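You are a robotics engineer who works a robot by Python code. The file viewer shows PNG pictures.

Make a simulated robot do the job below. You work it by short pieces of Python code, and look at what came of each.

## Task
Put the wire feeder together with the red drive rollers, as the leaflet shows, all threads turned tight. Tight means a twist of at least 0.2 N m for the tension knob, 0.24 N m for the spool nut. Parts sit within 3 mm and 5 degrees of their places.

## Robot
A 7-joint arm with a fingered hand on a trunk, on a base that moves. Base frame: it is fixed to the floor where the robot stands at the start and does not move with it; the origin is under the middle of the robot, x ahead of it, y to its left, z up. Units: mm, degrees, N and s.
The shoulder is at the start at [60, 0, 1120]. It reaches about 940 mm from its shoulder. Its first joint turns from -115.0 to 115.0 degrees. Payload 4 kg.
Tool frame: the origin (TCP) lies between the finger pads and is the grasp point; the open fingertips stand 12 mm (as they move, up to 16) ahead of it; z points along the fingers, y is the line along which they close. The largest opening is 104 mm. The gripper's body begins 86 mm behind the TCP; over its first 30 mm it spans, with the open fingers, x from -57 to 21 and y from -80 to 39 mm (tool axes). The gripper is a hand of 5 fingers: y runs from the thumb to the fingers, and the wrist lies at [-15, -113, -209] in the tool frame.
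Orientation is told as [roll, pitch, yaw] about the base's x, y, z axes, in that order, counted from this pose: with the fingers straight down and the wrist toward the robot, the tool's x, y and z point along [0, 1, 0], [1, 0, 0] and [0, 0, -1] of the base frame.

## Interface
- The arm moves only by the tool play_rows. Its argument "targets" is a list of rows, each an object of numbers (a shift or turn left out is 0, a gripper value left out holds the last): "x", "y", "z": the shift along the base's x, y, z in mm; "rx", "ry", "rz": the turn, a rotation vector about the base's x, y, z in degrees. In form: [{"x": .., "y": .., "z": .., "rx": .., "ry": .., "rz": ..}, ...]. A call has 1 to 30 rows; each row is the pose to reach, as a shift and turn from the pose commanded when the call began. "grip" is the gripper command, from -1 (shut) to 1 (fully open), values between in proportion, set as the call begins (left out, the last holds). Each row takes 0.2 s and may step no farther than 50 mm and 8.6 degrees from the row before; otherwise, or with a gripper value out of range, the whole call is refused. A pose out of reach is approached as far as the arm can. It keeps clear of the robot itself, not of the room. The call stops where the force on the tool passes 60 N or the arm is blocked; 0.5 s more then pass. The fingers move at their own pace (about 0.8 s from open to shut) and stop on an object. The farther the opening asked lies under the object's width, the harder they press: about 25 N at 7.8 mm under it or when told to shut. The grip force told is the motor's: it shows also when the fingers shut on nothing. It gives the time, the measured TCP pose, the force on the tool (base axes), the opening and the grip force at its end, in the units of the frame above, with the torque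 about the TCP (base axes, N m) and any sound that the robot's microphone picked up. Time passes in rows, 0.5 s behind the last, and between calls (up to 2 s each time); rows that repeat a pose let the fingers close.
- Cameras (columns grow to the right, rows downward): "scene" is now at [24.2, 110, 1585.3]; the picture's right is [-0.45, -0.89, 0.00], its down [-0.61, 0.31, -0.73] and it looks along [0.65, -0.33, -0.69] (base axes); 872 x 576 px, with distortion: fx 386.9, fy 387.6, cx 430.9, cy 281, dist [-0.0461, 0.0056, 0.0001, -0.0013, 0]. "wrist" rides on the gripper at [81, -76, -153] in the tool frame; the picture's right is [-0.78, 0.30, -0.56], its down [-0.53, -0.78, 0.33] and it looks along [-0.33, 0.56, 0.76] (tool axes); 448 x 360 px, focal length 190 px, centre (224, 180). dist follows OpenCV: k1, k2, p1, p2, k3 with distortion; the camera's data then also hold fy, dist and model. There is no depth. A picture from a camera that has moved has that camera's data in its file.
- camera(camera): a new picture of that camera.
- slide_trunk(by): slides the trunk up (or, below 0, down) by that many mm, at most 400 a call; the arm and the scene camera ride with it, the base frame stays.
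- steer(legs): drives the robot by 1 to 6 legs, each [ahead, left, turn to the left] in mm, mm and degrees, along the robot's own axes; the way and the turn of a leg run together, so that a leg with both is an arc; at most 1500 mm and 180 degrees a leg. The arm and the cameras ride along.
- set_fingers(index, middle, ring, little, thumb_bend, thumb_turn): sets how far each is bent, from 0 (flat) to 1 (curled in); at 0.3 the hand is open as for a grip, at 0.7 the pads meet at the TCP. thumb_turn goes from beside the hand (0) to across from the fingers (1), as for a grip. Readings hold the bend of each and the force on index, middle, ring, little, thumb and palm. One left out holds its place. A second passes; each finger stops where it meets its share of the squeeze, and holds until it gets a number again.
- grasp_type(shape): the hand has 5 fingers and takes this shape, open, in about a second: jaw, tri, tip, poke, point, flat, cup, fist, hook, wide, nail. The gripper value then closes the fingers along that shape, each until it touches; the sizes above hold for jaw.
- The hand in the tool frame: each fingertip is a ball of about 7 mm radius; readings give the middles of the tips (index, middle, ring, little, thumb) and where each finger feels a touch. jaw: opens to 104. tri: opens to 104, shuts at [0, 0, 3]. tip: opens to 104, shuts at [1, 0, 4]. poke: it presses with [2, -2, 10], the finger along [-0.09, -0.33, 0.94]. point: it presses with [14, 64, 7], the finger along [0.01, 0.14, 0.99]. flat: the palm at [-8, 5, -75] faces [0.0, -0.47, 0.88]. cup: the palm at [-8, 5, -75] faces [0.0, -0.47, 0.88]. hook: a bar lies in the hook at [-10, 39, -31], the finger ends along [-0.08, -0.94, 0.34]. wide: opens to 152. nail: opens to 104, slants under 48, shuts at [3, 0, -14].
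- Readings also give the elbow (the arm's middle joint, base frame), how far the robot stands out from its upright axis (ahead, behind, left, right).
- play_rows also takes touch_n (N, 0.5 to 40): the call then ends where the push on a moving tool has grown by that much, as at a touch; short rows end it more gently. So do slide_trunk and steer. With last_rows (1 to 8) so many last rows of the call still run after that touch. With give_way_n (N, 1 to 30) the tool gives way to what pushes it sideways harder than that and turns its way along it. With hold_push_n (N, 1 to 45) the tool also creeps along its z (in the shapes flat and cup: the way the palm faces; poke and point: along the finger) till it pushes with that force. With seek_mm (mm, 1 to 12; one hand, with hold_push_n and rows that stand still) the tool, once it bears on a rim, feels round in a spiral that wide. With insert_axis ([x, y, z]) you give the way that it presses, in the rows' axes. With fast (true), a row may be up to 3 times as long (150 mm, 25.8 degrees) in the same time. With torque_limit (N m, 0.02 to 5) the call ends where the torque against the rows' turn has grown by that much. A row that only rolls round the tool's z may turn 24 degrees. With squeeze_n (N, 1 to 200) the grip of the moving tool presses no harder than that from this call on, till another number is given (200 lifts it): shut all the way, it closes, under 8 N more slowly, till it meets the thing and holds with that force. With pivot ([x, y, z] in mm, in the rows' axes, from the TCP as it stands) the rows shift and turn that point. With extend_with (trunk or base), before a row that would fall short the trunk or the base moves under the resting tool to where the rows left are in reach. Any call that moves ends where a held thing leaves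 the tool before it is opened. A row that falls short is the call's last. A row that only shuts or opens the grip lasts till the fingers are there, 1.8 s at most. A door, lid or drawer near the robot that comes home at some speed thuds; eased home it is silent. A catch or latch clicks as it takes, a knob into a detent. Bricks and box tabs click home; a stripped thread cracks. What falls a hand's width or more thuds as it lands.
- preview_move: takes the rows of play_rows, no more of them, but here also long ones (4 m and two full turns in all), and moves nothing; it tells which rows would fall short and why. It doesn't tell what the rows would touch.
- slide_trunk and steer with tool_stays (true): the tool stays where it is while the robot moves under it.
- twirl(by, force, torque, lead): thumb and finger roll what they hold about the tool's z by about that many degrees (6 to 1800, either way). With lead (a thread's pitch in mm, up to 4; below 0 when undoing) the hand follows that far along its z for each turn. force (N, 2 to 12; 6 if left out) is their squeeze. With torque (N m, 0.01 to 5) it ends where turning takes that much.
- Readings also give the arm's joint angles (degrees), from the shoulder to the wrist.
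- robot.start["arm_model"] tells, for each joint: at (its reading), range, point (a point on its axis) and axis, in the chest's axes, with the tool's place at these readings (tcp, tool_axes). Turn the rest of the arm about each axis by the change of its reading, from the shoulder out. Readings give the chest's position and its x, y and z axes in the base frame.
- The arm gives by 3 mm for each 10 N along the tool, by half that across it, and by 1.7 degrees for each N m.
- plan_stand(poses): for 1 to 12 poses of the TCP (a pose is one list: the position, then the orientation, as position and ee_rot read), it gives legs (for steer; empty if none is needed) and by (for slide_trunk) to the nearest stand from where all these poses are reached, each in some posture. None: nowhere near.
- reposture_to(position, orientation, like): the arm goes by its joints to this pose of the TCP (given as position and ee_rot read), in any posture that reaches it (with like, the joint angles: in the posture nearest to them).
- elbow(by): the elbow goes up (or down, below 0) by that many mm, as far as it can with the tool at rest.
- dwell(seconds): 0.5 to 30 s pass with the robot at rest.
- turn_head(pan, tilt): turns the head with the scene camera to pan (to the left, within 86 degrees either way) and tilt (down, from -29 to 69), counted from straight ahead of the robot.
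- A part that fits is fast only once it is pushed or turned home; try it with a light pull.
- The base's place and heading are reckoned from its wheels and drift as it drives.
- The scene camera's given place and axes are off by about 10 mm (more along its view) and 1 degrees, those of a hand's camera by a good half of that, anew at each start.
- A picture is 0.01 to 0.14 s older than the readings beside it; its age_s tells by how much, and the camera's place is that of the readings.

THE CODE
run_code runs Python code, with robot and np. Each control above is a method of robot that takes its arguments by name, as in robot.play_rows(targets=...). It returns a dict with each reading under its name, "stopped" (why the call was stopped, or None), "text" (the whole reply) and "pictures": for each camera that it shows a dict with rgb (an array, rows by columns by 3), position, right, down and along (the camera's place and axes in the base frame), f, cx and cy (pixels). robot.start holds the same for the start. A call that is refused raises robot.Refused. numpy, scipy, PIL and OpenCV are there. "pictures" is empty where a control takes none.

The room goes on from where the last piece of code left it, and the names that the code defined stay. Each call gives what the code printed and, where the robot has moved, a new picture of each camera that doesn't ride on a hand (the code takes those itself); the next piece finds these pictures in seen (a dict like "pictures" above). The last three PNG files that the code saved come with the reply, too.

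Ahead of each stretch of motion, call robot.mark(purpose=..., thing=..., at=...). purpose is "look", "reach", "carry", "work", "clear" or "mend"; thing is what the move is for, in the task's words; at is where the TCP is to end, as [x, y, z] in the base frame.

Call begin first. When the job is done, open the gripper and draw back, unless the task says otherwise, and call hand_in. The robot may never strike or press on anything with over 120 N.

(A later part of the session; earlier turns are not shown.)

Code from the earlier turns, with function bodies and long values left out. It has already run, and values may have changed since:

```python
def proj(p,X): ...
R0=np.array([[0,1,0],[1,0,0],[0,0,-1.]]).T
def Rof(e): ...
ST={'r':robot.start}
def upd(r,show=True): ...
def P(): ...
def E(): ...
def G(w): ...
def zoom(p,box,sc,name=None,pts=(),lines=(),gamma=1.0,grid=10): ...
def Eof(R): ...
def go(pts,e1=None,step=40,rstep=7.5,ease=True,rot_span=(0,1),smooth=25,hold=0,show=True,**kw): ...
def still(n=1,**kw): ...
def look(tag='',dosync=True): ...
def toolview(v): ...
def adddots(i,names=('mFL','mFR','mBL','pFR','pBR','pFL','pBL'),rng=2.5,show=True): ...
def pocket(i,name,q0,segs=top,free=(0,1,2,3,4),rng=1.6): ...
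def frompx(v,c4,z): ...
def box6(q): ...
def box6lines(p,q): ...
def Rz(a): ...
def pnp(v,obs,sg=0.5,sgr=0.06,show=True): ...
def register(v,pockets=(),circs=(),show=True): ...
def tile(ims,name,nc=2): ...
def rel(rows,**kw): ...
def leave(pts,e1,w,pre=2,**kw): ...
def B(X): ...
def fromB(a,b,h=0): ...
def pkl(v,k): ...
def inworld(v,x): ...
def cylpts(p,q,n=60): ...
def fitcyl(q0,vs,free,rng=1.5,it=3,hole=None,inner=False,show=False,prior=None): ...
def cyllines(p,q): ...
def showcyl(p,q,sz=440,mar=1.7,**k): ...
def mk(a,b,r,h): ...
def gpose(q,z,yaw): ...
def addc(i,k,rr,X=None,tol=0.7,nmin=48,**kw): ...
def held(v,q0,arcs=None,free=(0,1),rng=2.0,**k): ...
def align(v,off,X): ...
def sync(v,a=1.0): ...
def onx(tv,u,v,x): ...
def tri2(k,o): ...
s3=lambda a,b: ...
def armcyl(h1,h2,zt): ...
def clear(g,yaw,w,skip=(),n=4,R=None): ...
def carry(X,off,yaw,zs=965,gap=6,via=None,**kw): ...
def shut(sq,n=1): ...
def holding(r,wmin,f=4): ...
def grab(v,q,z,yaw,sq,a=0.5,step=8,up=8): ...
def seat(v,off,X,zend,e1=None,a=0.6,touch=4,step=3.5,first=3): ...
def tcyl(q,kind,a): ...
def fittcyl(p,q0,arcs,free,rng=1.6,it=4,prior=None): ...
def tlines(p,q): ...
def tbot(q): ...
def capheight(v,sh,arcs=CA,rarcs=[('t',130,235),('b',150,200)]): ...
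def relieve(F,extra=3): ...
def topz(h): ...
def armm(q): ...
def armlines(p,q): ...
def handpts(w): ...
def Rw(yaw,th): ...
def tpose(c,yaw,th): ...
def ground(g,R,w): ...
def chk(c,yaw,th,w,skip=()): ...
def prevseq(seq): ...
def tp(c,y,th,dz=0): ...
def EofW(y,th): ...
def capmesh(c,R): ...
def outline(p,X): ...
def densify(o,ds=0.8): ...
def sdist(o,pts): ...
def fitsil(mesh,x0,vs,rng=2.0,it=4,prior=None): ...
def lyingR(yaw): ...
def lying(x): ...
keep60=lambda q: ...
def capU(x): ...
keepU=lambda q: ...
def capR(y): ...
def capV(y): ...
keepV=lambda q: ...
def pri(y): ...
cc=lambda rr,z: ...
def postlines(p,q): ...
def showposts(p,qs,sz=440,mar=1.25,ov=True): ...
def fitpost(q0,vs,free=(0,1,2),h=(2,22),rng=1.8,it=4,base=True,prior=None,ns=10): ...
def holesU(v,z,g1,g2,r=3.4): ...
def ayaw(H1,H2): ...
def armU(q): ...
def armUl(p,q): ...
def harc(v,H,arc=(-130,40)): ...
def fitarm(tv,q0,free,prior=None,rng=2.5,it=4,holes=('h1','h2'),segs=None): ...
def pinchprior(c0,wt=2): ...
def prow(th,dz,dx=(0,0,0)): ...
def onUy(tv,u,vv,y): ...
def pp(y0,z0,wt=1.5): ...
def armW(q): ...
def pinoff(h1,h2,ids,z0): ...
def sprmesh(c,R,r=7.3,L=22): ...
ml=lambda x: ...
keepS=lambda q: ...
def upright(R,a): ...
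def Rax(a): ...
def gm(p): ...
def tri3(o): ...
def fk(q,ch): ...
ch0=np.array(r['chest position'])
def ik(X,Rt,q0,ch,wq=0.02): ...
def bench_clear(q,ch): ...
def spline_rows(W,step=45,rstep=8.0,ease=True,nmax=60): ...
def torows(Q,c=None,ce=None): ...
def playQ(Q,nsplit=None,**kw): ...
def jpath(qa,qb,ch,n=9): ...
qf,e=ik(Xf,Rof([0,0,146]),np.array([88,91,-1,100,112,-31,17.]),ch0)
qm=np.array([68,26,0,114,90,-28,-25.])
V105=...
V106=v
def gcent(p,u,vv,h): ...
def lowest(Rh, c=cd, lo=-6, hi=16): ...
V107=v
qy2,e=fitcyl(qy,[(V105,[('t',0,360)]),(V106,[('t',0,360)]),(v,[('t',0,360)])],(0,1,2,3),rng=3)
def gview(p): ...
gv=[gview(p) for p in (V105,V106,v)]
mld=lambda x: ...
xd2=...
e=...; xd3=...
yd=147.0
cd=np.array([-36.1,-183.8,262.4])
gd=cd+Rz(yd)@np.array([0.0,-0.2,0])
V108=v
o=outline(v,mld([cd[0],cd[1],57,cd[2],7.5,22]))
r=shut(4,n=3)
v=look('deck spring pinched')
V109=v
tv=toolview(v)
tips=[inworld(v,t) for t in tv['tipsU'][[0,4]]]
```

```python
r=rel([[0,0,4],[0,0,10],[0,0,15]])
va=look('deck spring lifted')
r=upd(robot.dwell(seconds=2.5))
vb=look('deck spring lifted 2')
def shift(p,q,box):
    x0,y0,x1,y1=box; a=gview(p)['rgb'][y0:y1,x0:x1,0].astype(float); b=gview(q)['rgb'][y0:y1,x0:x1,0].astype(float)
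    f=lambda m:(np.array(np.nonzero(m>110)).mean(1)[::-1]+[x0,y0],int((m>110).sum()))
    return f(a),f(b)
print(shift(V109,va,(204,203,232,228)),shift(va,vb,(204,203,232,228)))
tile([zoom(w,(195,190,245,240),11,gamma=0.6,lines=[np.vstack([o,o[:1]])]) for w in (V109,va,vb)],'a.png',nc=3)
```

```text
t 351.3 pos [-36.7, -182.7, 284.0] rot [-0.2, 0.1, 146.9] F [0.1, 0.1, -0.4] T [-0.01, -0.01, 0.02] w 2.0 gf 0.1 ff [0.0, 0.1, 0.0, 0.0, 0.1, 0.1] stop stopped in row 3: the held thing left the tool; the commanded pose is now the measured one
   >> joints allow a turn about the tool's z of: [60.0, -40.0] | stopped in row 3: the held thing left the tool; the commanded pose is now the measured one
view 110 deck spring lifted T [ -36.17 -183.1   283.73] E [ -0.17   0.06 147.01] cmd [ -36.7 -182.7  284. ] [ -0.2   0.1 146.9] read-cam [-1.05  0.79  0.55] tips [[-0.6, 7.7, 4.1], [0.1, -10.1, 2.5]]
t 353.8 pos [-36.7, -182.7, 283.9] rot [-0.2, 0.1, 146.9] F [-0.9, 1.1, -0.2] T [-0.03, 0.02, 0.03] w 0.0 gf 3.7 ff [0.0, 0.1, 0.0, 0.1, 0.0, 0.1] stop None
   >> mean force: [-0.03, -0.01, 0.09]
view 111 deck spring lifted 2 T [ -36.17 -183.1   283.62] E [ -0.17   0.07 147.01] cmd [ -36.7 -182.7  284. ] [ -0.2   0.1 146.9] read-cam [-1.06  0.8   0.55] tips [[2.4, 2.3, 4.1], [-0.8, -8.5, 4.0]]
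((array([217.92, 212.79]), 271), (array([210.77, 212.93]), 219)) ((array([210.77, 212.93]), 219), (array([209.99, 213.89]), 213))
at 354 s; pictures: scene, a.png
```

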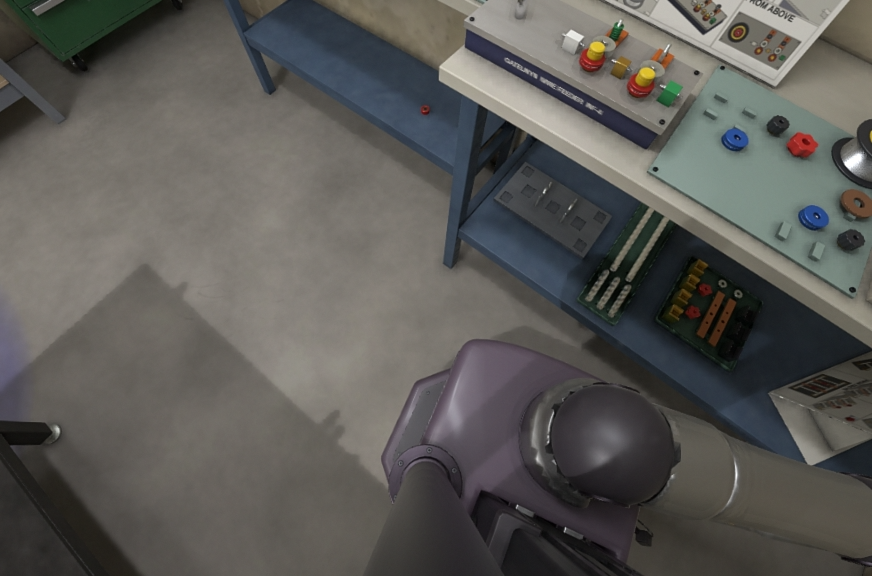

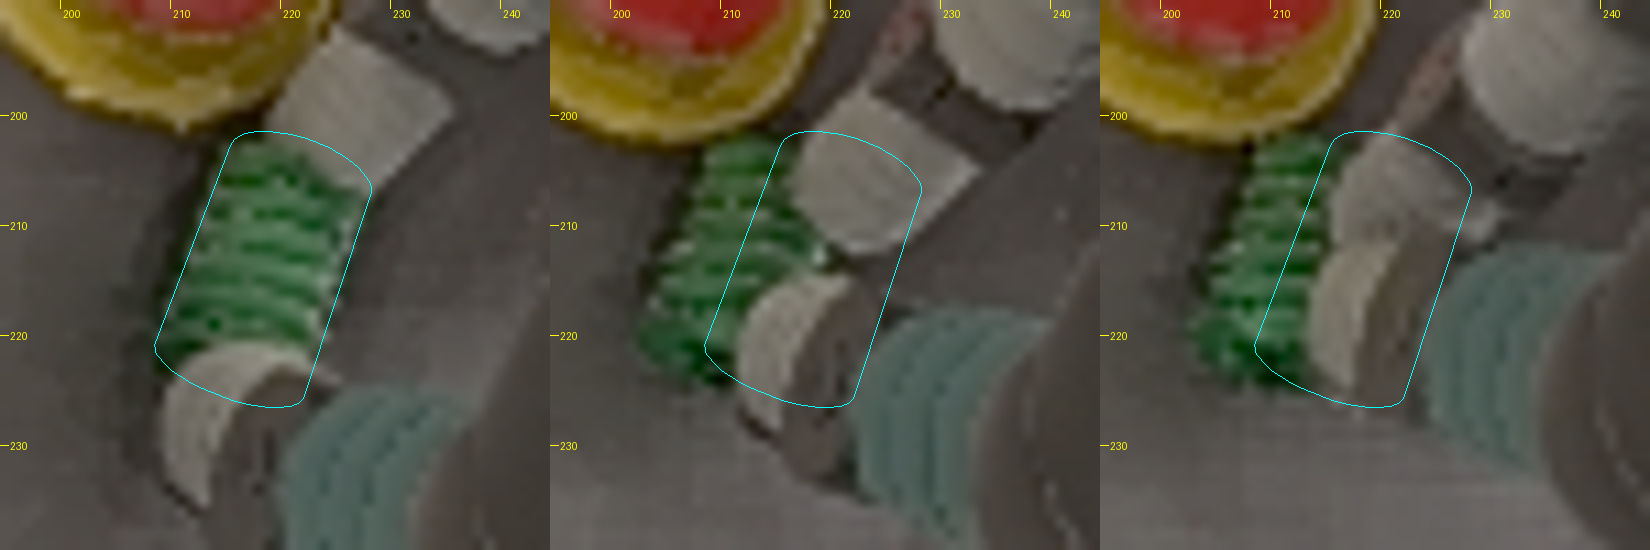

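```python
V110,V111=va,vb
def blob(p,u,vv,h=3,dark=True):
    a=p['rgb'].astype(float).mean(2)[int(round(vv))-h:int(round(vv))+h+1,int(round(u))-h:int(round(u))+h+1]; w=np.clip((np.median(a)-a) if dark else (a-np.median(a)),0,None)**2
    yy,xx=np.indices(a.shape); return (w*xx).sum()/w.sum()+int(round(u))-h,(w*yy).sum()/w.sum()+int(round(vv))-h
print('screw',tri3([(V106,183.6,188.7),(V107,*blob(V107,181.3,171.4,2)),(V108,*blob(V108,186.8,167.6,2))]))
vs=[V105,V106,V107,V108,V110]
qy2,e=fitcyl(qy2,[(w,[('t',0,360)]) for w in vs],(0,1,2,3),rng=2); print('ring',qy2,e)
def g2(p):
    w=dict(p); a=p['rgb'].astype(float); g=a[...,1]-np.maximum(a[...,0],a[...,2])
    w['rgb']=np.repeat(np.clip(g*8,0,140)[...,None],3,2).astype(np.uint8); return w
al=lambda q:np.ones(len(q),bool)
for st in (259,263):
    x_,e=fitsil(mld,[-36,-183-(st-259)*0.4,57,st,7.5,22.3],[(g2(V105),al),(g2(V106),lambda q:(q[:,1]<225)|(q[:,0]<206)),(g2(V107),al),(g2(V108),lambda q:q[:,1]<224)],prior=lambda y:[0.5*(y[4]-7.5),1*(y[5]-22.3)]); print(x_,e)
tile([zoom(w,(c_[0]-22,c_[1]-22,c_[0]+22,c_[1]+22),10,gamma=0.6,lines=[np.vstack([outline(w,mld(x_))]*2)]) for w,c_ in ((V105,(161,237)),(V106,(207,222)),(V107,(210,215)),(V108,(218,214)),(V110,(210,214)),(V111,(210,214)))],'a.png',nc=3)
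```

```text
screw (array([ -91.93, -209.41,  252.95]), [[-0.3, 0.0], [0.3, 0.3], [0.0, -0.4]])
ring [ -77.49 -185.17   24.08  255.38  255.28] 0.2
[ -35.65 -183.64   56.62  261.48    7.62   20.89] 0.29
[ -35.65 -183.6    56.68  261.44    7.61   20.96] 0.27
at 354 s; pictures: a.png
```

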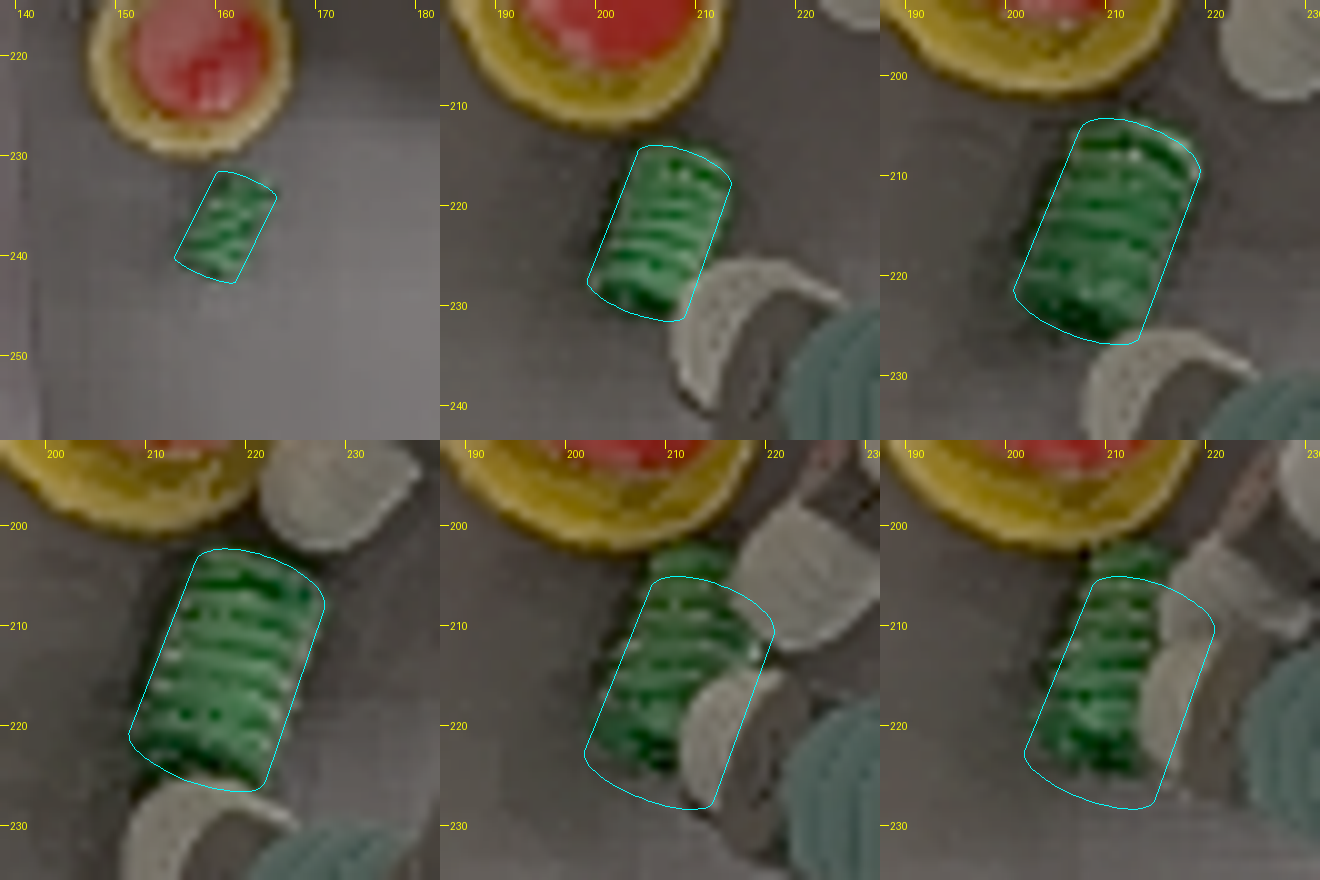

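```python
cd=np.array([-35.8,-183.6,261.2])+Rz(147)@np.array([3.0,0.3,0])
g=cd+[0,0,0]; g[2]=283
r=go([g],[0,0,147],step=3,grip=G(30),hold=2)
v=look('deck retry'); V112=v
qy3,e=fitcyl(qy2,[(v,[('t',0,360)])],(0,1),rng=2); print('ring',qy3,e)
x_,e=fitsil(mld,[cd[0],cd[1],57,261.2,7.5,22],[(g2(v),lambda q:(q[:,1]<224)|(q[:,0]<208))],prior=lambda y:[5*(y[3]-261.2),1*(y[4]-7.5),2*(y[5]-21.6)]); print(x_,e)
zoom(v,(180,160,260,245),10,'a.png',gamma=0.6,lines=[np.vstack([outline(v,mld(x_))]*2)])
```

```text
t 355.4 pos [-38.0, -181.9, 283.1] rot [-0.2, 0.1, 146.9] F [-0.2, -0.3, -0.2] T [0.03, -0.02, -0.03] w 26.6 gf 0.1 ff [0.1, 0.0, 0.0, 0.0, 0.0, 0.0] stop None
   >> mean force: [0.11, 0.08, 0.2] | joints allow a turn about the tool's z of: [60.0, -40.0]
view 112 deck retry T [ -37.88 -182.75  283.02] E [ -0.14   0.05 146.93] cmd [ -38.48 -182.22  283.  ] [  0.   0. 147.] read-cam [-0.25  1.7   0.16] tips [[0.2, 22.0, 3.7], [-0.6, -22.6, 2.5]]
ring [ -77.32 -185.43   24.08  255.38  255.28] 0.11
[ -38.62 -183.05   59.46  261.2     7.65   21.54] 0.18
at 355 s; pictures: scene, a.png
```

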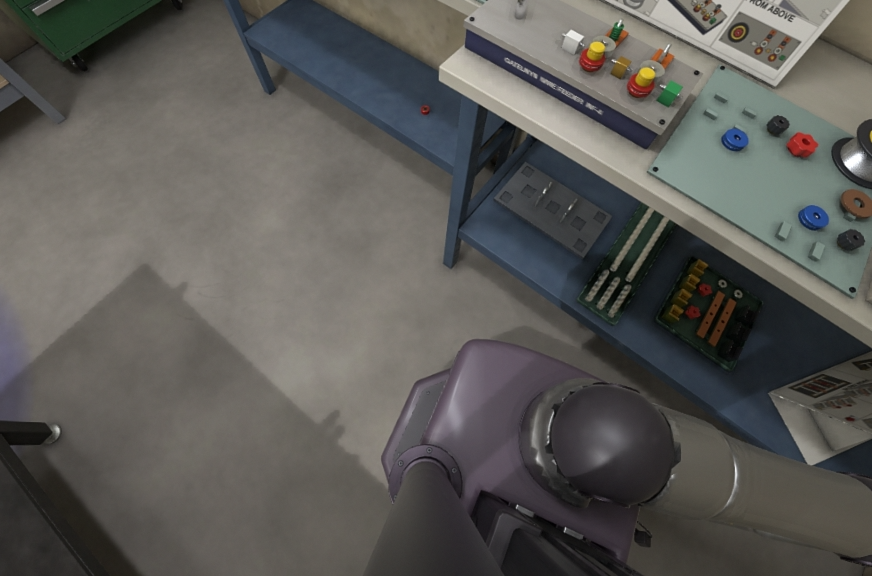

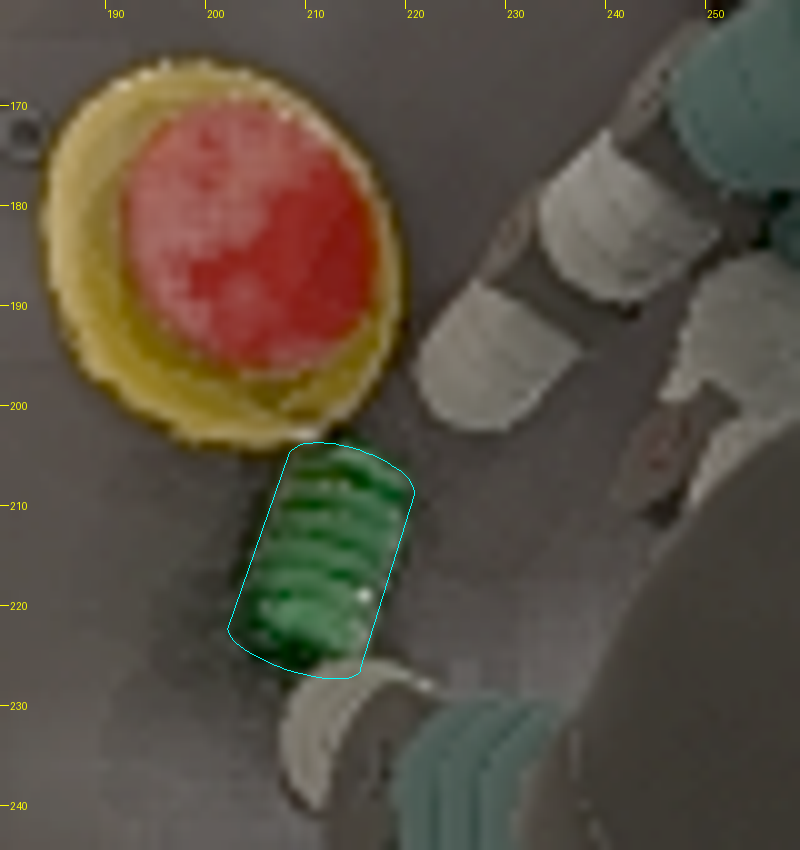

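```python
yd=143; Rh=Rw(yd,-10); cd=np.array([-38.6,-183.05,261.0])
g=cd-Rh@np.array([0.6,0.0,-3.4]); g[2]=272.5
sync(v,0.6)
r=go([g+[0,0,7],g],Eof(Rh@R0),step=3.5,ease=False,smooth=2,rot_span=(0,0.5),touch_n=2.5)
if not r['stopped']:
    r=still(3,hold_push_n=2,insert_axis=[0,0,-1])
v=look('deck retry low'); V113=v
tv=toolview(v); tips=[inworld(v,t) for t in tv['tipsU'][[0,4]]]; print(tips)
zoom(v,(180,160,260,245),10,'a.png',gamma=0.6,lines=[np.vstack([outline(v,mld(x_))]*2)],pts=proj(v,tips))
```

```text
t 356.7 pos [-35.7, -182.8, 273.7] rot [10.0, -0.3, 143.4] F [0.4, 0.2, -0.2] T [0.02, 0.02, 0.0] w 26.6 gf 0.1 ff [0.0, 0.0, 0.0, 0.1, 0.0, 0.0] stop None
   >> joints allow a turn about the tool's z of: [40.0, -10.0]
t 357.7 pos [-37.6, -182.9, 272.8] rot [10.0, -0.3, 143.5] F [-0.5, 1.2, 0.1] T [-0.02, 0.02, -0.01] w 26.6 gf 0.1 ff [0.0, 0.0, 0.0, 0.1, 0.1, 0.0] stop None
   >> mean force: [-0.02, 0.05, 0.04] | joints allow a turn about the tool's z of: [0.0, 0.0]
view 113 deck retry low T [ -37.49 -183.07  272.05] E [ 10.01  -0.35 143.45] cmd [ -37.6 -182.9  272.8] [ 10.   -0.3 143.5] read-cam [-0.21  0.34  1.49] tips [[0.2, 22.0, 3.7], [-0.6, -22.6, 2.5]]
[array([ -55.68, -170.63,  268.58]), array([ -19.26, -196.39,  269.35])]
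at 358 s; pictures: scene, a.png
```

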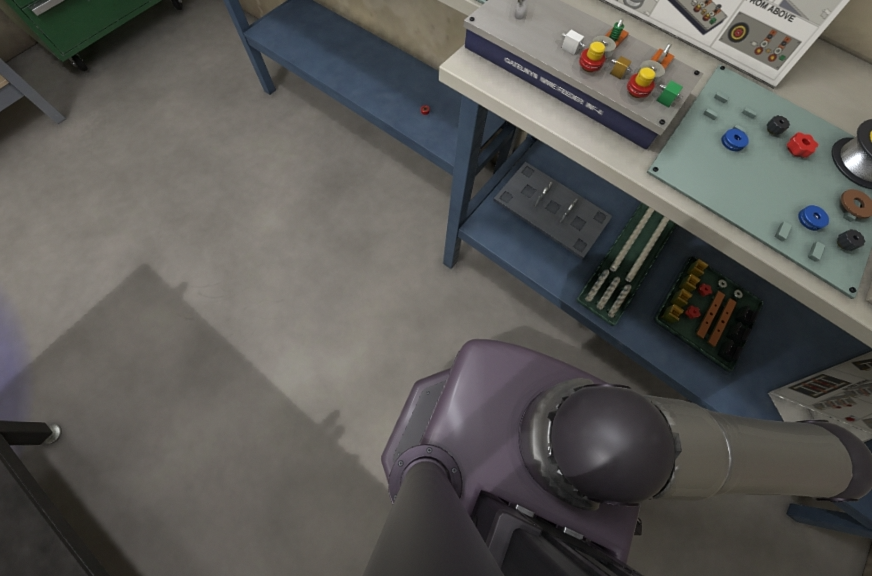

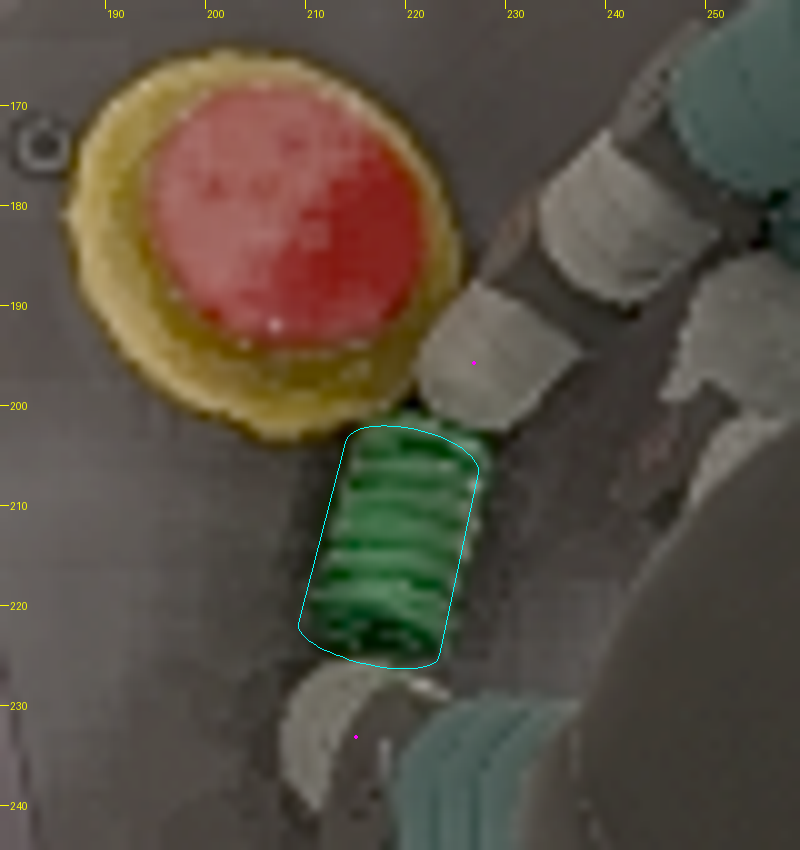

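```python
yd=147; Rh=Rz(yd); cd=np.array([-38.8,-183.0,261.0])
g=cd-Rh@np.array([-0.6,1.8,0]); g[2]=300
r=go([[-37.6,-182.9,288],g],[0,0,yd],step=8,rot_span=(0.4,1))
r=upd(robot.grasp_type(shape='nail'))
g[2]=288
r=go([g],[0,0,yd],step=4,grip=G(32),hold=2); print(r['fingertips'])
v=look('deck nail'); V114=v
for z in (270,262,256,252,248):
    print(z,prevseq([(np.r_[g[:2],275],Rh),(np.r_[g[:2],z],Rh)]).split('\n')[0][:110])
tv=toolview(v); tips=[inworld(v,t) for t in tv['tipsU'][[0,4]]]; print(tips)
zoom(v,(180,160,270,260),9,'a.png',gamma=0.6,lines=[np.vstack([outline(v,mld(x_))]*2)],pts=proj(v,tips))
```

```text
t 359.2 pos [-38.3, -181.0, 299.5] rot [0.1, 0.3, 146.6] F [-0.5, -0.1, -0.3] T [-0.03, 0.0, 0.03] w 26.6 gf 0.0 ff [0.0, 0.2, 0.0, 0.0, 0.0, 0.0] stop None
   >> joints allow a turn about the tool's z of: [60.0, -50.0]
t 360.1 pos [-38.2, -181.1, 299.6] rot [0.1, 0.3, 146.5] F [-0.6, 0.0, -1.2] T [0.03, 0.01, -0.01] w 102.2 gf 0.0 ff [0.1, 0.0, 0.1, 0.0, 0.0, 0.0] stop None
t 361.9 pos [-38.7, -180.3, 287.1] rot [0.1, 0.3, 146.5] F [0.6, 0.3, -0.7] T [-0.05, -0.03, -0.03] w 34.7 gf 3.5 ff [0.0, 0.1, 0.1, 0.0, 0.1, 0.1] stop None
   >> mean force: [0.05, -0.06, 0.08] | joints allow a turn about the tool's z of: [60.0, -40.0]
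[[1.1, 23.6, -13.4], [-7.7, -3.6, -48.0], [-25.0, -7.1, -56.3], [-36.3, -8.4, -61.5], [0.8, -26.2, -15.6]]
view 114 deck nail T [ -38.35 -180.97  286.85] E [  0.1    0.27 146.54] cmd [ -38.32 -181.16  288.  ] [  0.   0. 147.] read-cam [-0.71  1.34  0.5 ] tips [[1.1, 23.6, -13.4], [0.8, -26.2, -15.6]]
270 every row is in reach
262 every row is in reach
256 every row is in reach
252 every row is in reach
248 would fall short: row 2 (row 2: the arm would meet the robot's body; short by 6.0 mm and 0.0 degrees; no clear
[array([ -58.68, -168.82,  300.14]), array([ -16.97, -196.02,  302.58])]
at 362 s; pictures: scene, a.png
```

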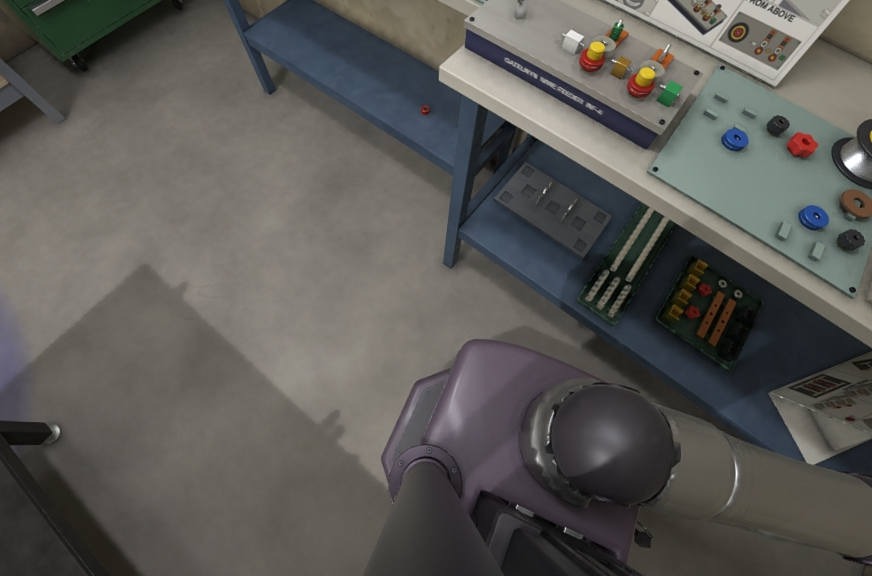

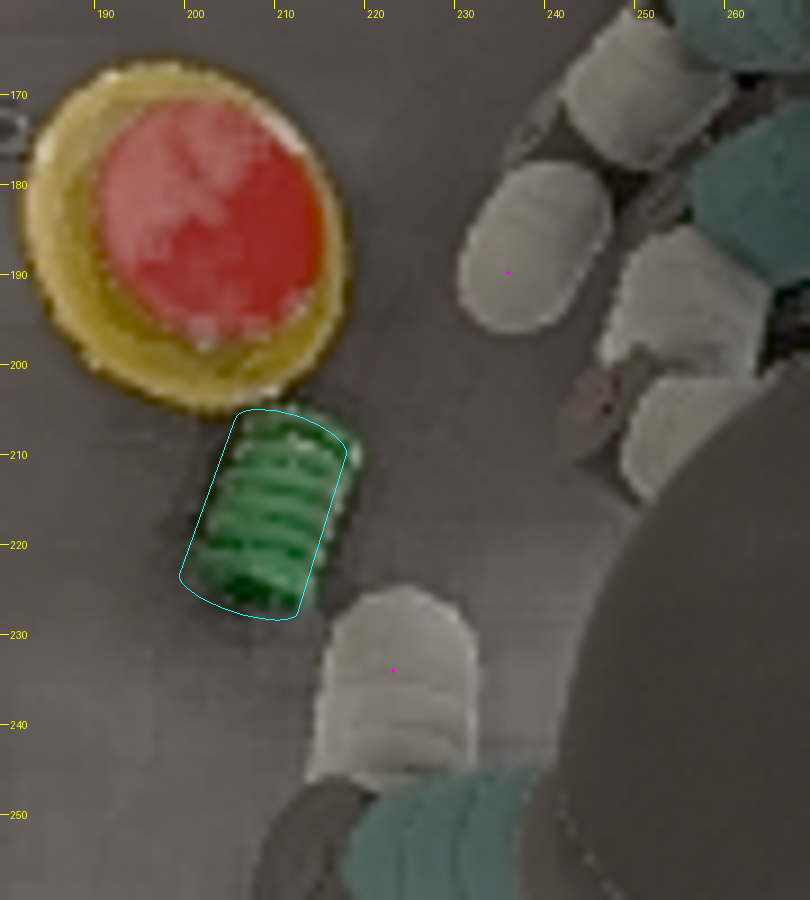

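```python
qy3,e=fitcyl(qy2,[(v,[('t',0,360)])],(0,1),rng=2.5); print('ring',qy3,e)
x2,e=fitsil(mld,[x_[0]+0.8,x_[1]+1,59,261.2,7.5,22],[(g2(v),al)],prior=lambda y:[5*(y[3]-261.2),1*(y[4]-7.5),2*(y[5]-21.8)]); print(x2,e)
yd=145.5; Rh=Rz(yd)
g=np.array([x2[0],x2[1],0])-Rh@np.array([0,2.6,0]); g[2]=254.3
sync(v,0.6)
r=go([g+[0,0,22],g],[0,0,yd],step=4,ease=False,smooth=2,rot_span=(0,0.3),touch_n=2.5)
v=look('deck nail low'); V115=v
tv=toolview(v); tips=[inworld(v,t) for t in tv['tipsU'][[0,4]]]; print(tips)
qy3,e=fitcyl(qy2,[(v,[('t',30,330)])],(0,1),rng=2.5); print('ring',qy3,e)
zoom(v,(185,150,275,250),9,'a.png',gamma=0.6,lines=[np.vstack([outline(v,mld(x2))]*2)],pts=proj(v,tips))
```

```text
ring [ -78.03 -183.54   24.08  255.38  255.28] 0.12
[ -37.53 -182.17   59.4   261.2     7.57   21.82] 0.27
t 364.2 pos [-35.3, -179.9, 254.4] rot [0.0, 0.3, 145.5] F [0.4, -0.6, 0.0] T [-0.01, 0.0, 0.0] w 31.1 gf 0.1 ff [0.0, 0.0, 0.1, 0.1, 0.0, 0.1] stop None
   >> joints allow a turn about the tool's z of: [60.0, -20.0]
view 115 deck nail low T [ -35.72 -180.04  254.2 ] E [  0.04   0.26 145.5 ] cmd [ -36.06 -180.03  254.3 ] [  0.    0.  145.5] read-cam [0.84 0.28 0.4 ] tips [[1.1, 23.6, -13.4], [1.8, -24.8, -15.2]]
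[array([ -55.84, -167.54,  267.49]), array([ -16.35, -195.52,  269.51])]
ring [ -78.   -183.3    24.08  255.38  255.28] 0.17
at 364 s; pictures: scene, a.png
```

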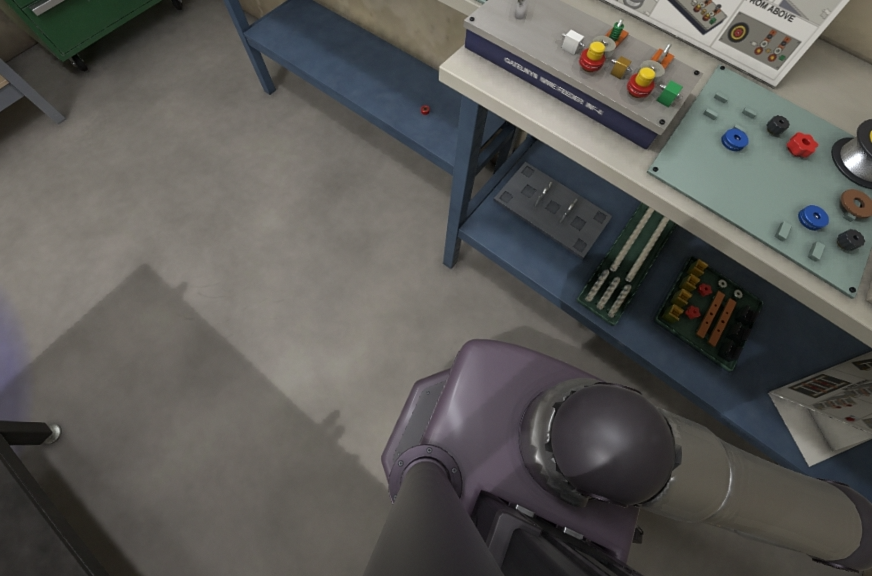

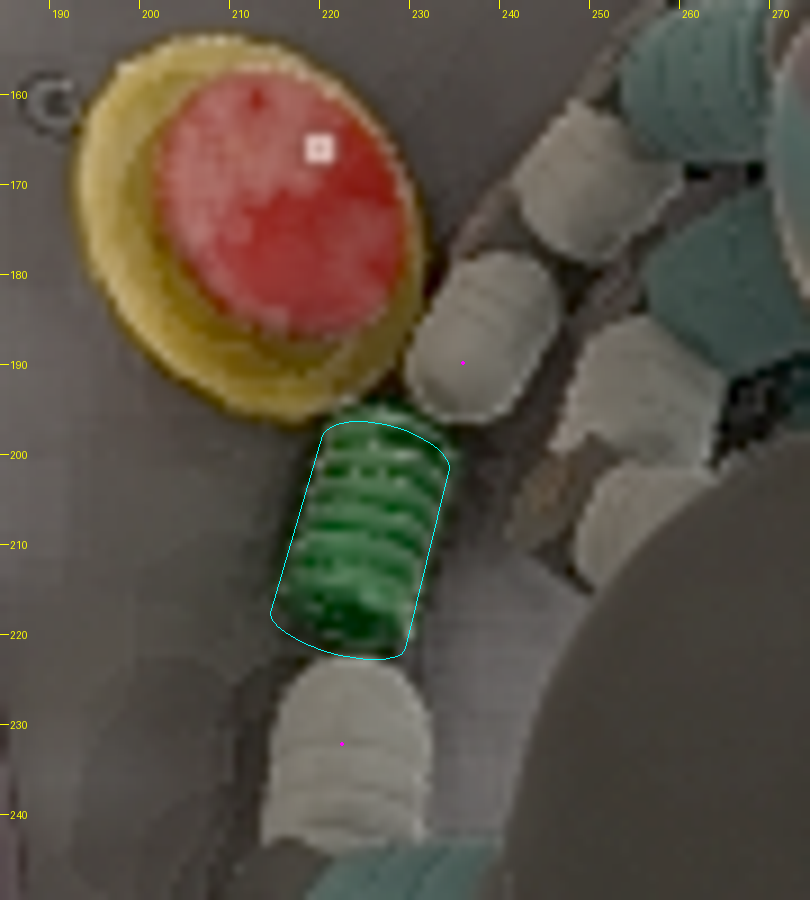

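```python
r=shut(7.5,n=3); print(holding(r,14,2.5), r['fingertips'])
v=look('deck nail shut'); V116=v
tv=toolview(v); tips=[inworld(v,t) for t in tv['tipsU'][[0,4]]]; print(tips)
zoom(v,(195,170,265,245),11,'a.png',gamma=0.6,lines=[np.vstack([outline(v,mld(x2))]*2)],pts=proj(v,tips))
```

```text
t 365.9 pos [-35.3, -179.7, 254.5] rot [0.0, 0.3, 145.5] F [0.6, -0.2, 1.2] T [-0.01, 0.0, -0.01] w 16.5 gf 7.4 ff [7.4, 0.0, 0.0, 0.1, 7.5, 0.1] stop None
   >> mean force: [0.13, -0.07, 0.35] | touch: [[1.0, 10.7, -11.3], -, -, -, [1.5, -12.2, -13.3]] | joints allow a turn about the tool's z of: [60.0, -20.0]
True [[2.9, 15.4, -12.9], [-7.4, -3.8, -55.0], [-25.0, -6.9, -61.9], [-35.7, -8.2, -68.0], [2.8, -17.2, -14.9]]
view 116 deck nail shut T [ -35.71 -179.84  254.3 ] E [  0.04   0.26 145.49] cmd [ -36.06 -180.03  254.3 ] [  0.    0.  145.5] read-cam [0.83 0.28 0.4 ] tips [[2.9, 15.4, -12.9], [2.8, -17.2, -14.9]]
[array([ -50.09, -173.46,  267.13]), array([ -23.18, -191.84,  269.28])]
at 366 s; pictures: scene, a.png
```

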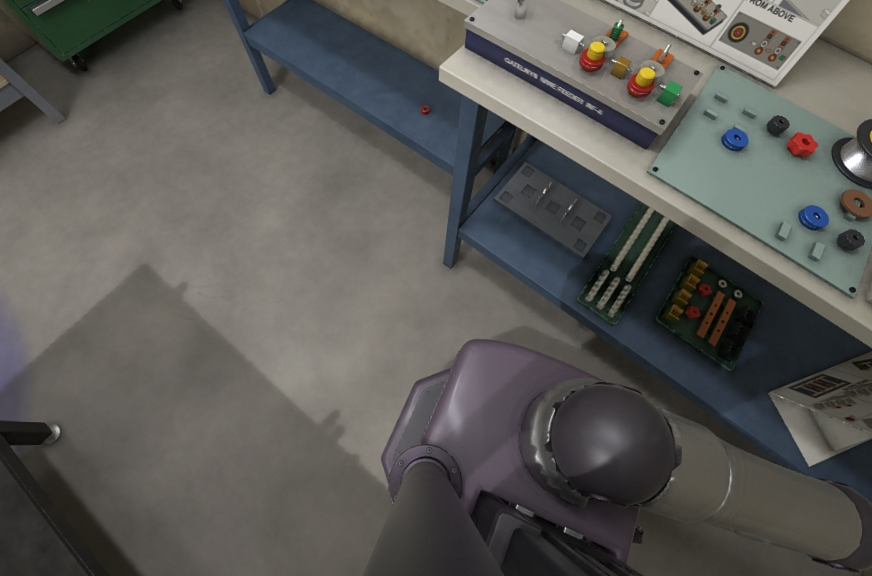

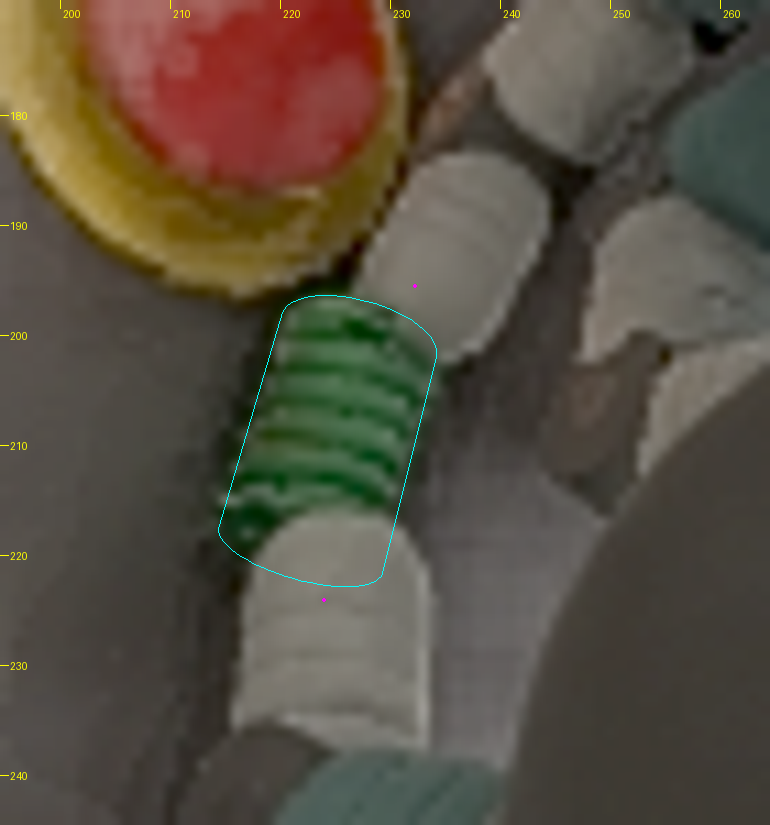

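```python
r=rel([[0,0,3],[0,0,9],[0,0,15]])
va=look('deck spring lifted')
if not r['stopped']:
    r=upd(robot.dwell(seconds=2.0))
vb=look('deck spring lifted 2')
print(shift(V116,va,(212,197,236,222)),shift(va,vb,(212,197,236,222)))
o=outline(V116,mld(x2))
tile([zoom(w,(200,185,250,235),11,gamma=0.6,lines=[np.vstack([o,o[:1]])]) for w in (V116,va,vb)],'a.png',nc=3)
```

```text
t 367.1 pos [-35.5, -179.1, 269.1] rot [-0.1, 0.3, 145.4] F [-0.8, -0.3, 0.0] T [-0.03, -0.02, 0.0] w 16.2 gf 7.9 ff [7.4, 0.0, 0.1, 0.0, 7.4, 0.0] stop None
   >> touch: [[0.3, 9.4, -11.0], -, -, -, [1.9, -12.2, -13.3]] | joints allow a turn about the tool's z of: [60.0, -20.0]
view 117 deck spring lifted T [ -35.37 -179.6   268.57] E [ -0.01   0.28 145.45] cmd [ -36.06 -180.03  269.3 ] [  0.    0.  145.5] read-cam [-0.26  0.99  1.06] tips [[2.9, 15.4, -12.9], [2.8, -17.2, -14.9]]
t 369.1 pos [-35.4, -179.3, 269.5] rot [-0.1, 0.3, 145.4] F [0.0, 0.8, -0.6] T [0.01, 0.01, 0.01] w 16.2 gf 6.9 ff [7.4, 0.0, 0.0, 0.0, 7.5, 0.1] stop None
   >> mean force: [0.13, -0.18, -0.11] | touch: [[1.7, 9.9, -10.7], -, -, -, [1.7, -12.6, -13.2]]
view 118 deck spring lifted 2 T [ -35.28 -179.75  268.97] E [ -0.     0.27 145.45] cmd [ -36.06 -180.03  269.3 ] [  0.    0.  145.5] read-cam [-0.24  0.89  1.05] tips [[2.9, 15.4, -12.9], [2.8, -17.2, -14.9]]
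((array([224.29, 207.74]), 327), (array([224.25, 207.35]), 302)) ((array([224.25, 207.35]), 302), (array([224.23, 207.33]), 305))
at 369 s; pictures: scene, a.png
```

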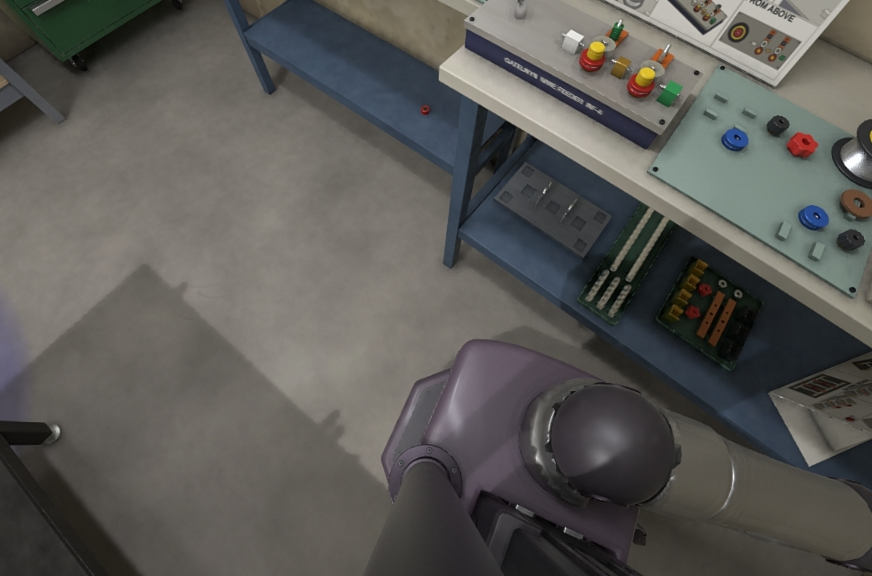

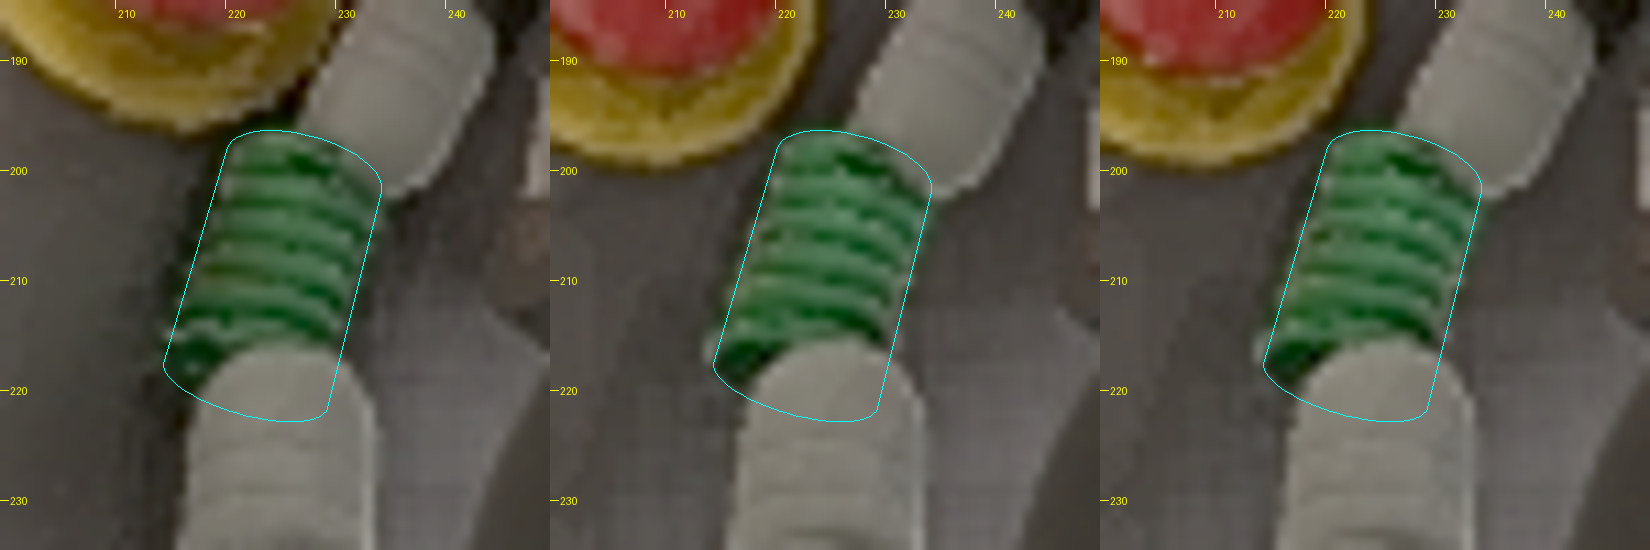

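```python
Xm=np.array([505,-120,985.])
for seed in ([68,26,0,114,90,-28,-25],[10,35,-35,100,45,50,50],[-30,55,-55,90,35,70,60]):
    q,e=ik(Xm,Rof([0,0,-104.25]),np.array(seed,float),ch0); print(np.round(q),round(e,2),np.round(fk(q,ch0)[2][3]))
qb,e=ik(Xm,Rof([0,0,-104.25]),np.array([10,35,-35,100,45,50,50.]),ch0)
qm2=np.array([55,28,-12,112,80,-5,0.])
jpath(qf,qm2,ch0); print(); jpath(qm2,qb,ch0)
print(ST['r']['joint angles'],ST['r']['trunk travel left (down, up)'])
```

```text
[ 24.  36.  32.  97. 125. -77. -46.] 0.01 [ 247.  -85. 1401.]
[-44.  55. -69.  97.  15.  58.  84.] 0.01 [ 265.  199. 1321.]
[-47.  62. -77.  97.  26.  61.  76.] 0.0 [ 271.  225. 1284.]
0.0 [ -36. -215.  570.] [ -0.  -0. 146.] bench 209 dev 0 elbow [  84. -349. 1119.]
0.12 [ -12. -290.  601.] [  3.   6. 155.] bench 190 dev 47 elbow [ 107. -343. 1166.]
0.25 [  21. -356.  640.] [  8.  11. 165.] bench 170 dev 81 elbow [ 128. -330. 1212.]
0.38 [  62. -411.  688.] [ 13.  15. 176.] bench 147 dev 101 elbow [ 146. -309. 1257.]
0.5 [ 107. -455.  741.] [  18.   17. -172.] bench 126 dev 106 elbow [ 159. -282. 1299.]
0.62 [ 155. -485.  800.] [  24.   18. -161.] bench 111 dev 97 elbow [ 167. -250. 1338.]
0.75 [ 203. -503.  862.] [  30.   18. -149.] bench 63 dev 75 elbow [ 169. -214. 1373.]
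0.88 [ 249. -508.  926.] [  35.   16. -138.] bench 24 dev 42 elbow [ 165. -175. 1403.]
1.0 [ 291. -501.  990.] [  40.   13. -128.] bench 61 dev 0 elbow [ 153. -134. 1428.]

0.0 [ 291. -501.  990.] [  40.   13. -128.] bench 61 dev 0 elbow [ 153. -134. 1428.]
0.12 [ 364. -463.  973.] [  39.   17. -118.] bench 42 dev 48 elbow [ 193. -123. 1418.]
0.25 [ 424. -411.  956.] [  36.   21. -111.] bench 23 dev 79 elbow [ 231. -100. 1407.]
0.38 [ 466. -353.  940.] [  30.   24. -106.] bench 5 dev 93 elbow [ 264.  -66. 1395.]
0.5 [ 491. -295.  927.] [  22.   26. -103.] bench -7 dev 94 elbow [ 289.  -22. 1382.]
0.62 [ 503. -241.  923.] [  14.   24. -103.] bench -8 dev 85 elbow [ 303.   30. 1368.]
0.75 [ 506. -196.  929.] [   6.   19. -104.] bench -4 dev 68 elbow [ 305.   86. 1353.]
0.88 [ 505. -157.  949.] [   1.   11. -104.] bench 19 dev 40 elbow [ 292.  144. 1337.]
1.0 [ 505. -120.  985.] [  -0.    0. -104.] bench 59 dev 0 elbow [ 265.  199. 1321.]
[83.2, 104.6, -3.6, 93.6, 107.2, -24.3, 28.1] [-480.0, 510.0]
at 369 s; pictures: none, as the robot has not moved
```

```python
Xb=np.array([430,-230,1040.])
qb,e=ik(Xb,Rof([0,0,-70]),np.array([0,20,-45,115,25,30,10.]),ch0); print(qb,e)
jpath(qf,qm,ch0,7); print(); jpath(qm,qb,ch0)
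```

```text
[-41.36  32.88 -79.24 116.7   17.82  27.38  29.03] 0.011015040245964076
0.0 [ -36. -215.  570.] [ -0.  -0. 146.] bench 209 dev 0 elbow [  84. -349. 1119.]
0.17 [  -7. -302.  617.] [  3.   6. 159.] bench 187 dev 45 elbow [ 101. -341. 1184.]
0.33 [  28. -376.  676.] [  7.   9. 172.] bench 159 dev 71 elbow [ 116. -321. 1246.]
0.5 [  67. -434.  746.] [  12.   10. -174.] bench 136 dev 78 elbow [ 126. -289. 1304.]
0.67 [ 108. -477.  824.] [  18.    8. -160.] bench 127 dev 68 elbow [ 130. -247. 1356.]
0.83 [ 148. -503.  906.] [  22.    3. -147.] bench 115 dev 41 elbow [ 127. -197. 1400.]
1.0 [ 184. -513.  992.] [  26.   -4. -136.] bench 109 dev 0 elbow [ 116. -142. 1433.]

0.0 [ 184. -513.  992.] [  26.   -4. -136.] bench 109 dev 0 elbow [ 116. -142. 1433.]
0.12 [ 248. -501.  991.] [  26.   -5. -124.] bench 72 dev 41 elbow [ 151. -128. 1431.]
0.25 [ 307. -476.  990.] [  25.   -5. -113.] bench 62 dev 71 elbow [ 182. -106. 1429.]
0.38 [ 358. -439.  989.] [  23.   -5. -102.] bench 61 dev 86 elbow [ 208.  -75. 1426.]
0.5 [ 396. -395.  990.] [ 20.  -4. -92.] bench 62 dev 89 elbow [ 226.  -39. 1424.]
0.62 [ 421. -349.  994.] [ 16.  -2. -84.] bench 67 dev 79 elbow [ 235.    2. 1421.]
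0.75 [ 434. -305. 1003.] [ 11.  -0. -77.] bench 76 dev 60 elbow [ 235.   44. 1418.]
0.88 [ 436. -265. 1018.] [  5.   0. -73.] bench 92 dev 33 elbow [ 223.   87. 1416.]
1.0 [ 430. -230. 1040.] [  0.   0. -70.] bench 114 dev 0 elbow [ 201.  126. 1413.]
at 369 s; pictures: none, as the robot has not moved
```

```python
robot.mark(purpose='mend',thing='second green spring',at=[505.,-120.,862.])
r=go([[-36,-185,300],[-36,-215,350]],[0,0,146],step=18)
ok=not r['stopped']
if ok:
    r=upd(robot.slide_trunk(by=220)); ok=not r['stopped'] and r['width']>12; print(r['joint angles'],r['chest position'])
if ok:
    t,R,_=fk(qm,ch0)
    r=upd(robot.reposture_to(position=[float(a) for a in t],orientation=[float(a) for a in Eof(R)],like=[float(a) for a in qm])); print(r['joint angles']); ok=not r['stopped'] and r['width']>12
if ok:
    r=upd(robot.reposture_to(position=[float(a) for a in Xb],orientation=[0,0,-70],like=[float(a) for a in qb])); print(r['joint angles'],r['chest position']); ok=not r['stopped'] and r['width']>12
    ST['C']=Xb.copy(); ST['CE']=np.array([0,0,-70.])
v=look('back over bench')
print(shift(vb,v,(212,197,236,222)))
zoom(v,(0,0,448,360),2,'a.png',grid=20)
```

```text
t 371.9 pos [-35.0, -216.1, 349.1] rot [-0.3, -0.1, 146.0] F [0.8, 0.1, 0.1] T [-0.01, 0.01, -0.01] w 16.3 gf 7.6 ff [7.9, 0.1, 0.1, 0.0, 7.9, 0.1] stop None
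   >> touch: [[1.9, 9.8, -10.6], -, -, -, [1.8, -12.3, -14.0]] | joints allow a turn about the tool's z of: [60.0, -90.0]
t 374.9 pos [-35.3, -214.4, 567.7] rot [-0.3, -0.1, 146.0] F [0.7, 0.1, 0.4] T [-0.01, 0.03, 0.0] w 15.5 gf 6.3 ff [7.7, 0.0, 0.0, 0.0, 7.8, 0.0] stop None
   >> touch: [[2.9, 9.9, -11.3], -, -, -, [3.3, -12.2, -13.8]]
[85.9, 90.2, -2.0, 103.7, 110.7, -28.4, 20.3] [-0.6, -0.1, 1117.5]
t 378.2 pos [183.1, -514.1, 990.6] rot [25.6, -4.0, -135.5] F [0.5, -0.9, -0.1] T [0.03, -0.02, 0.0] w 17.1 gf 3.0 ff [3.6, 0.0, 0.0, 0.0, 3.5, 0.0] stop None
   >> touch: [[0.2, 8.8, -10.3], -, -, -, [1.1, -13.3, -7.7]]
[66.7, 25.9, -1.6, 114.2, 90.3, -27.3, -24.9]
Traceback (most recent call last):
  File "code180", line 10, in <module>
    r=upd(robot.reposture_to(position=[float(a) for a in Xb],orientation=[0,0,-70],like=[float(a) for a in qb])); print(r['joint angles'],r['chest position']); ok=not r['stopped'] and r['width']>12
          ~~~~~~~~~~~~~~~~~~^^^^^^^^^^^^^^^^^^^^^^^^^^^^^^^^^^^^^^^^^^^^^^^^^^^^^^^^^^^^^^^^^^^^^^^^^^^^^^^^^^^
Refused: it found no way there; nothing moved
at 378 s; pictures: scene
```

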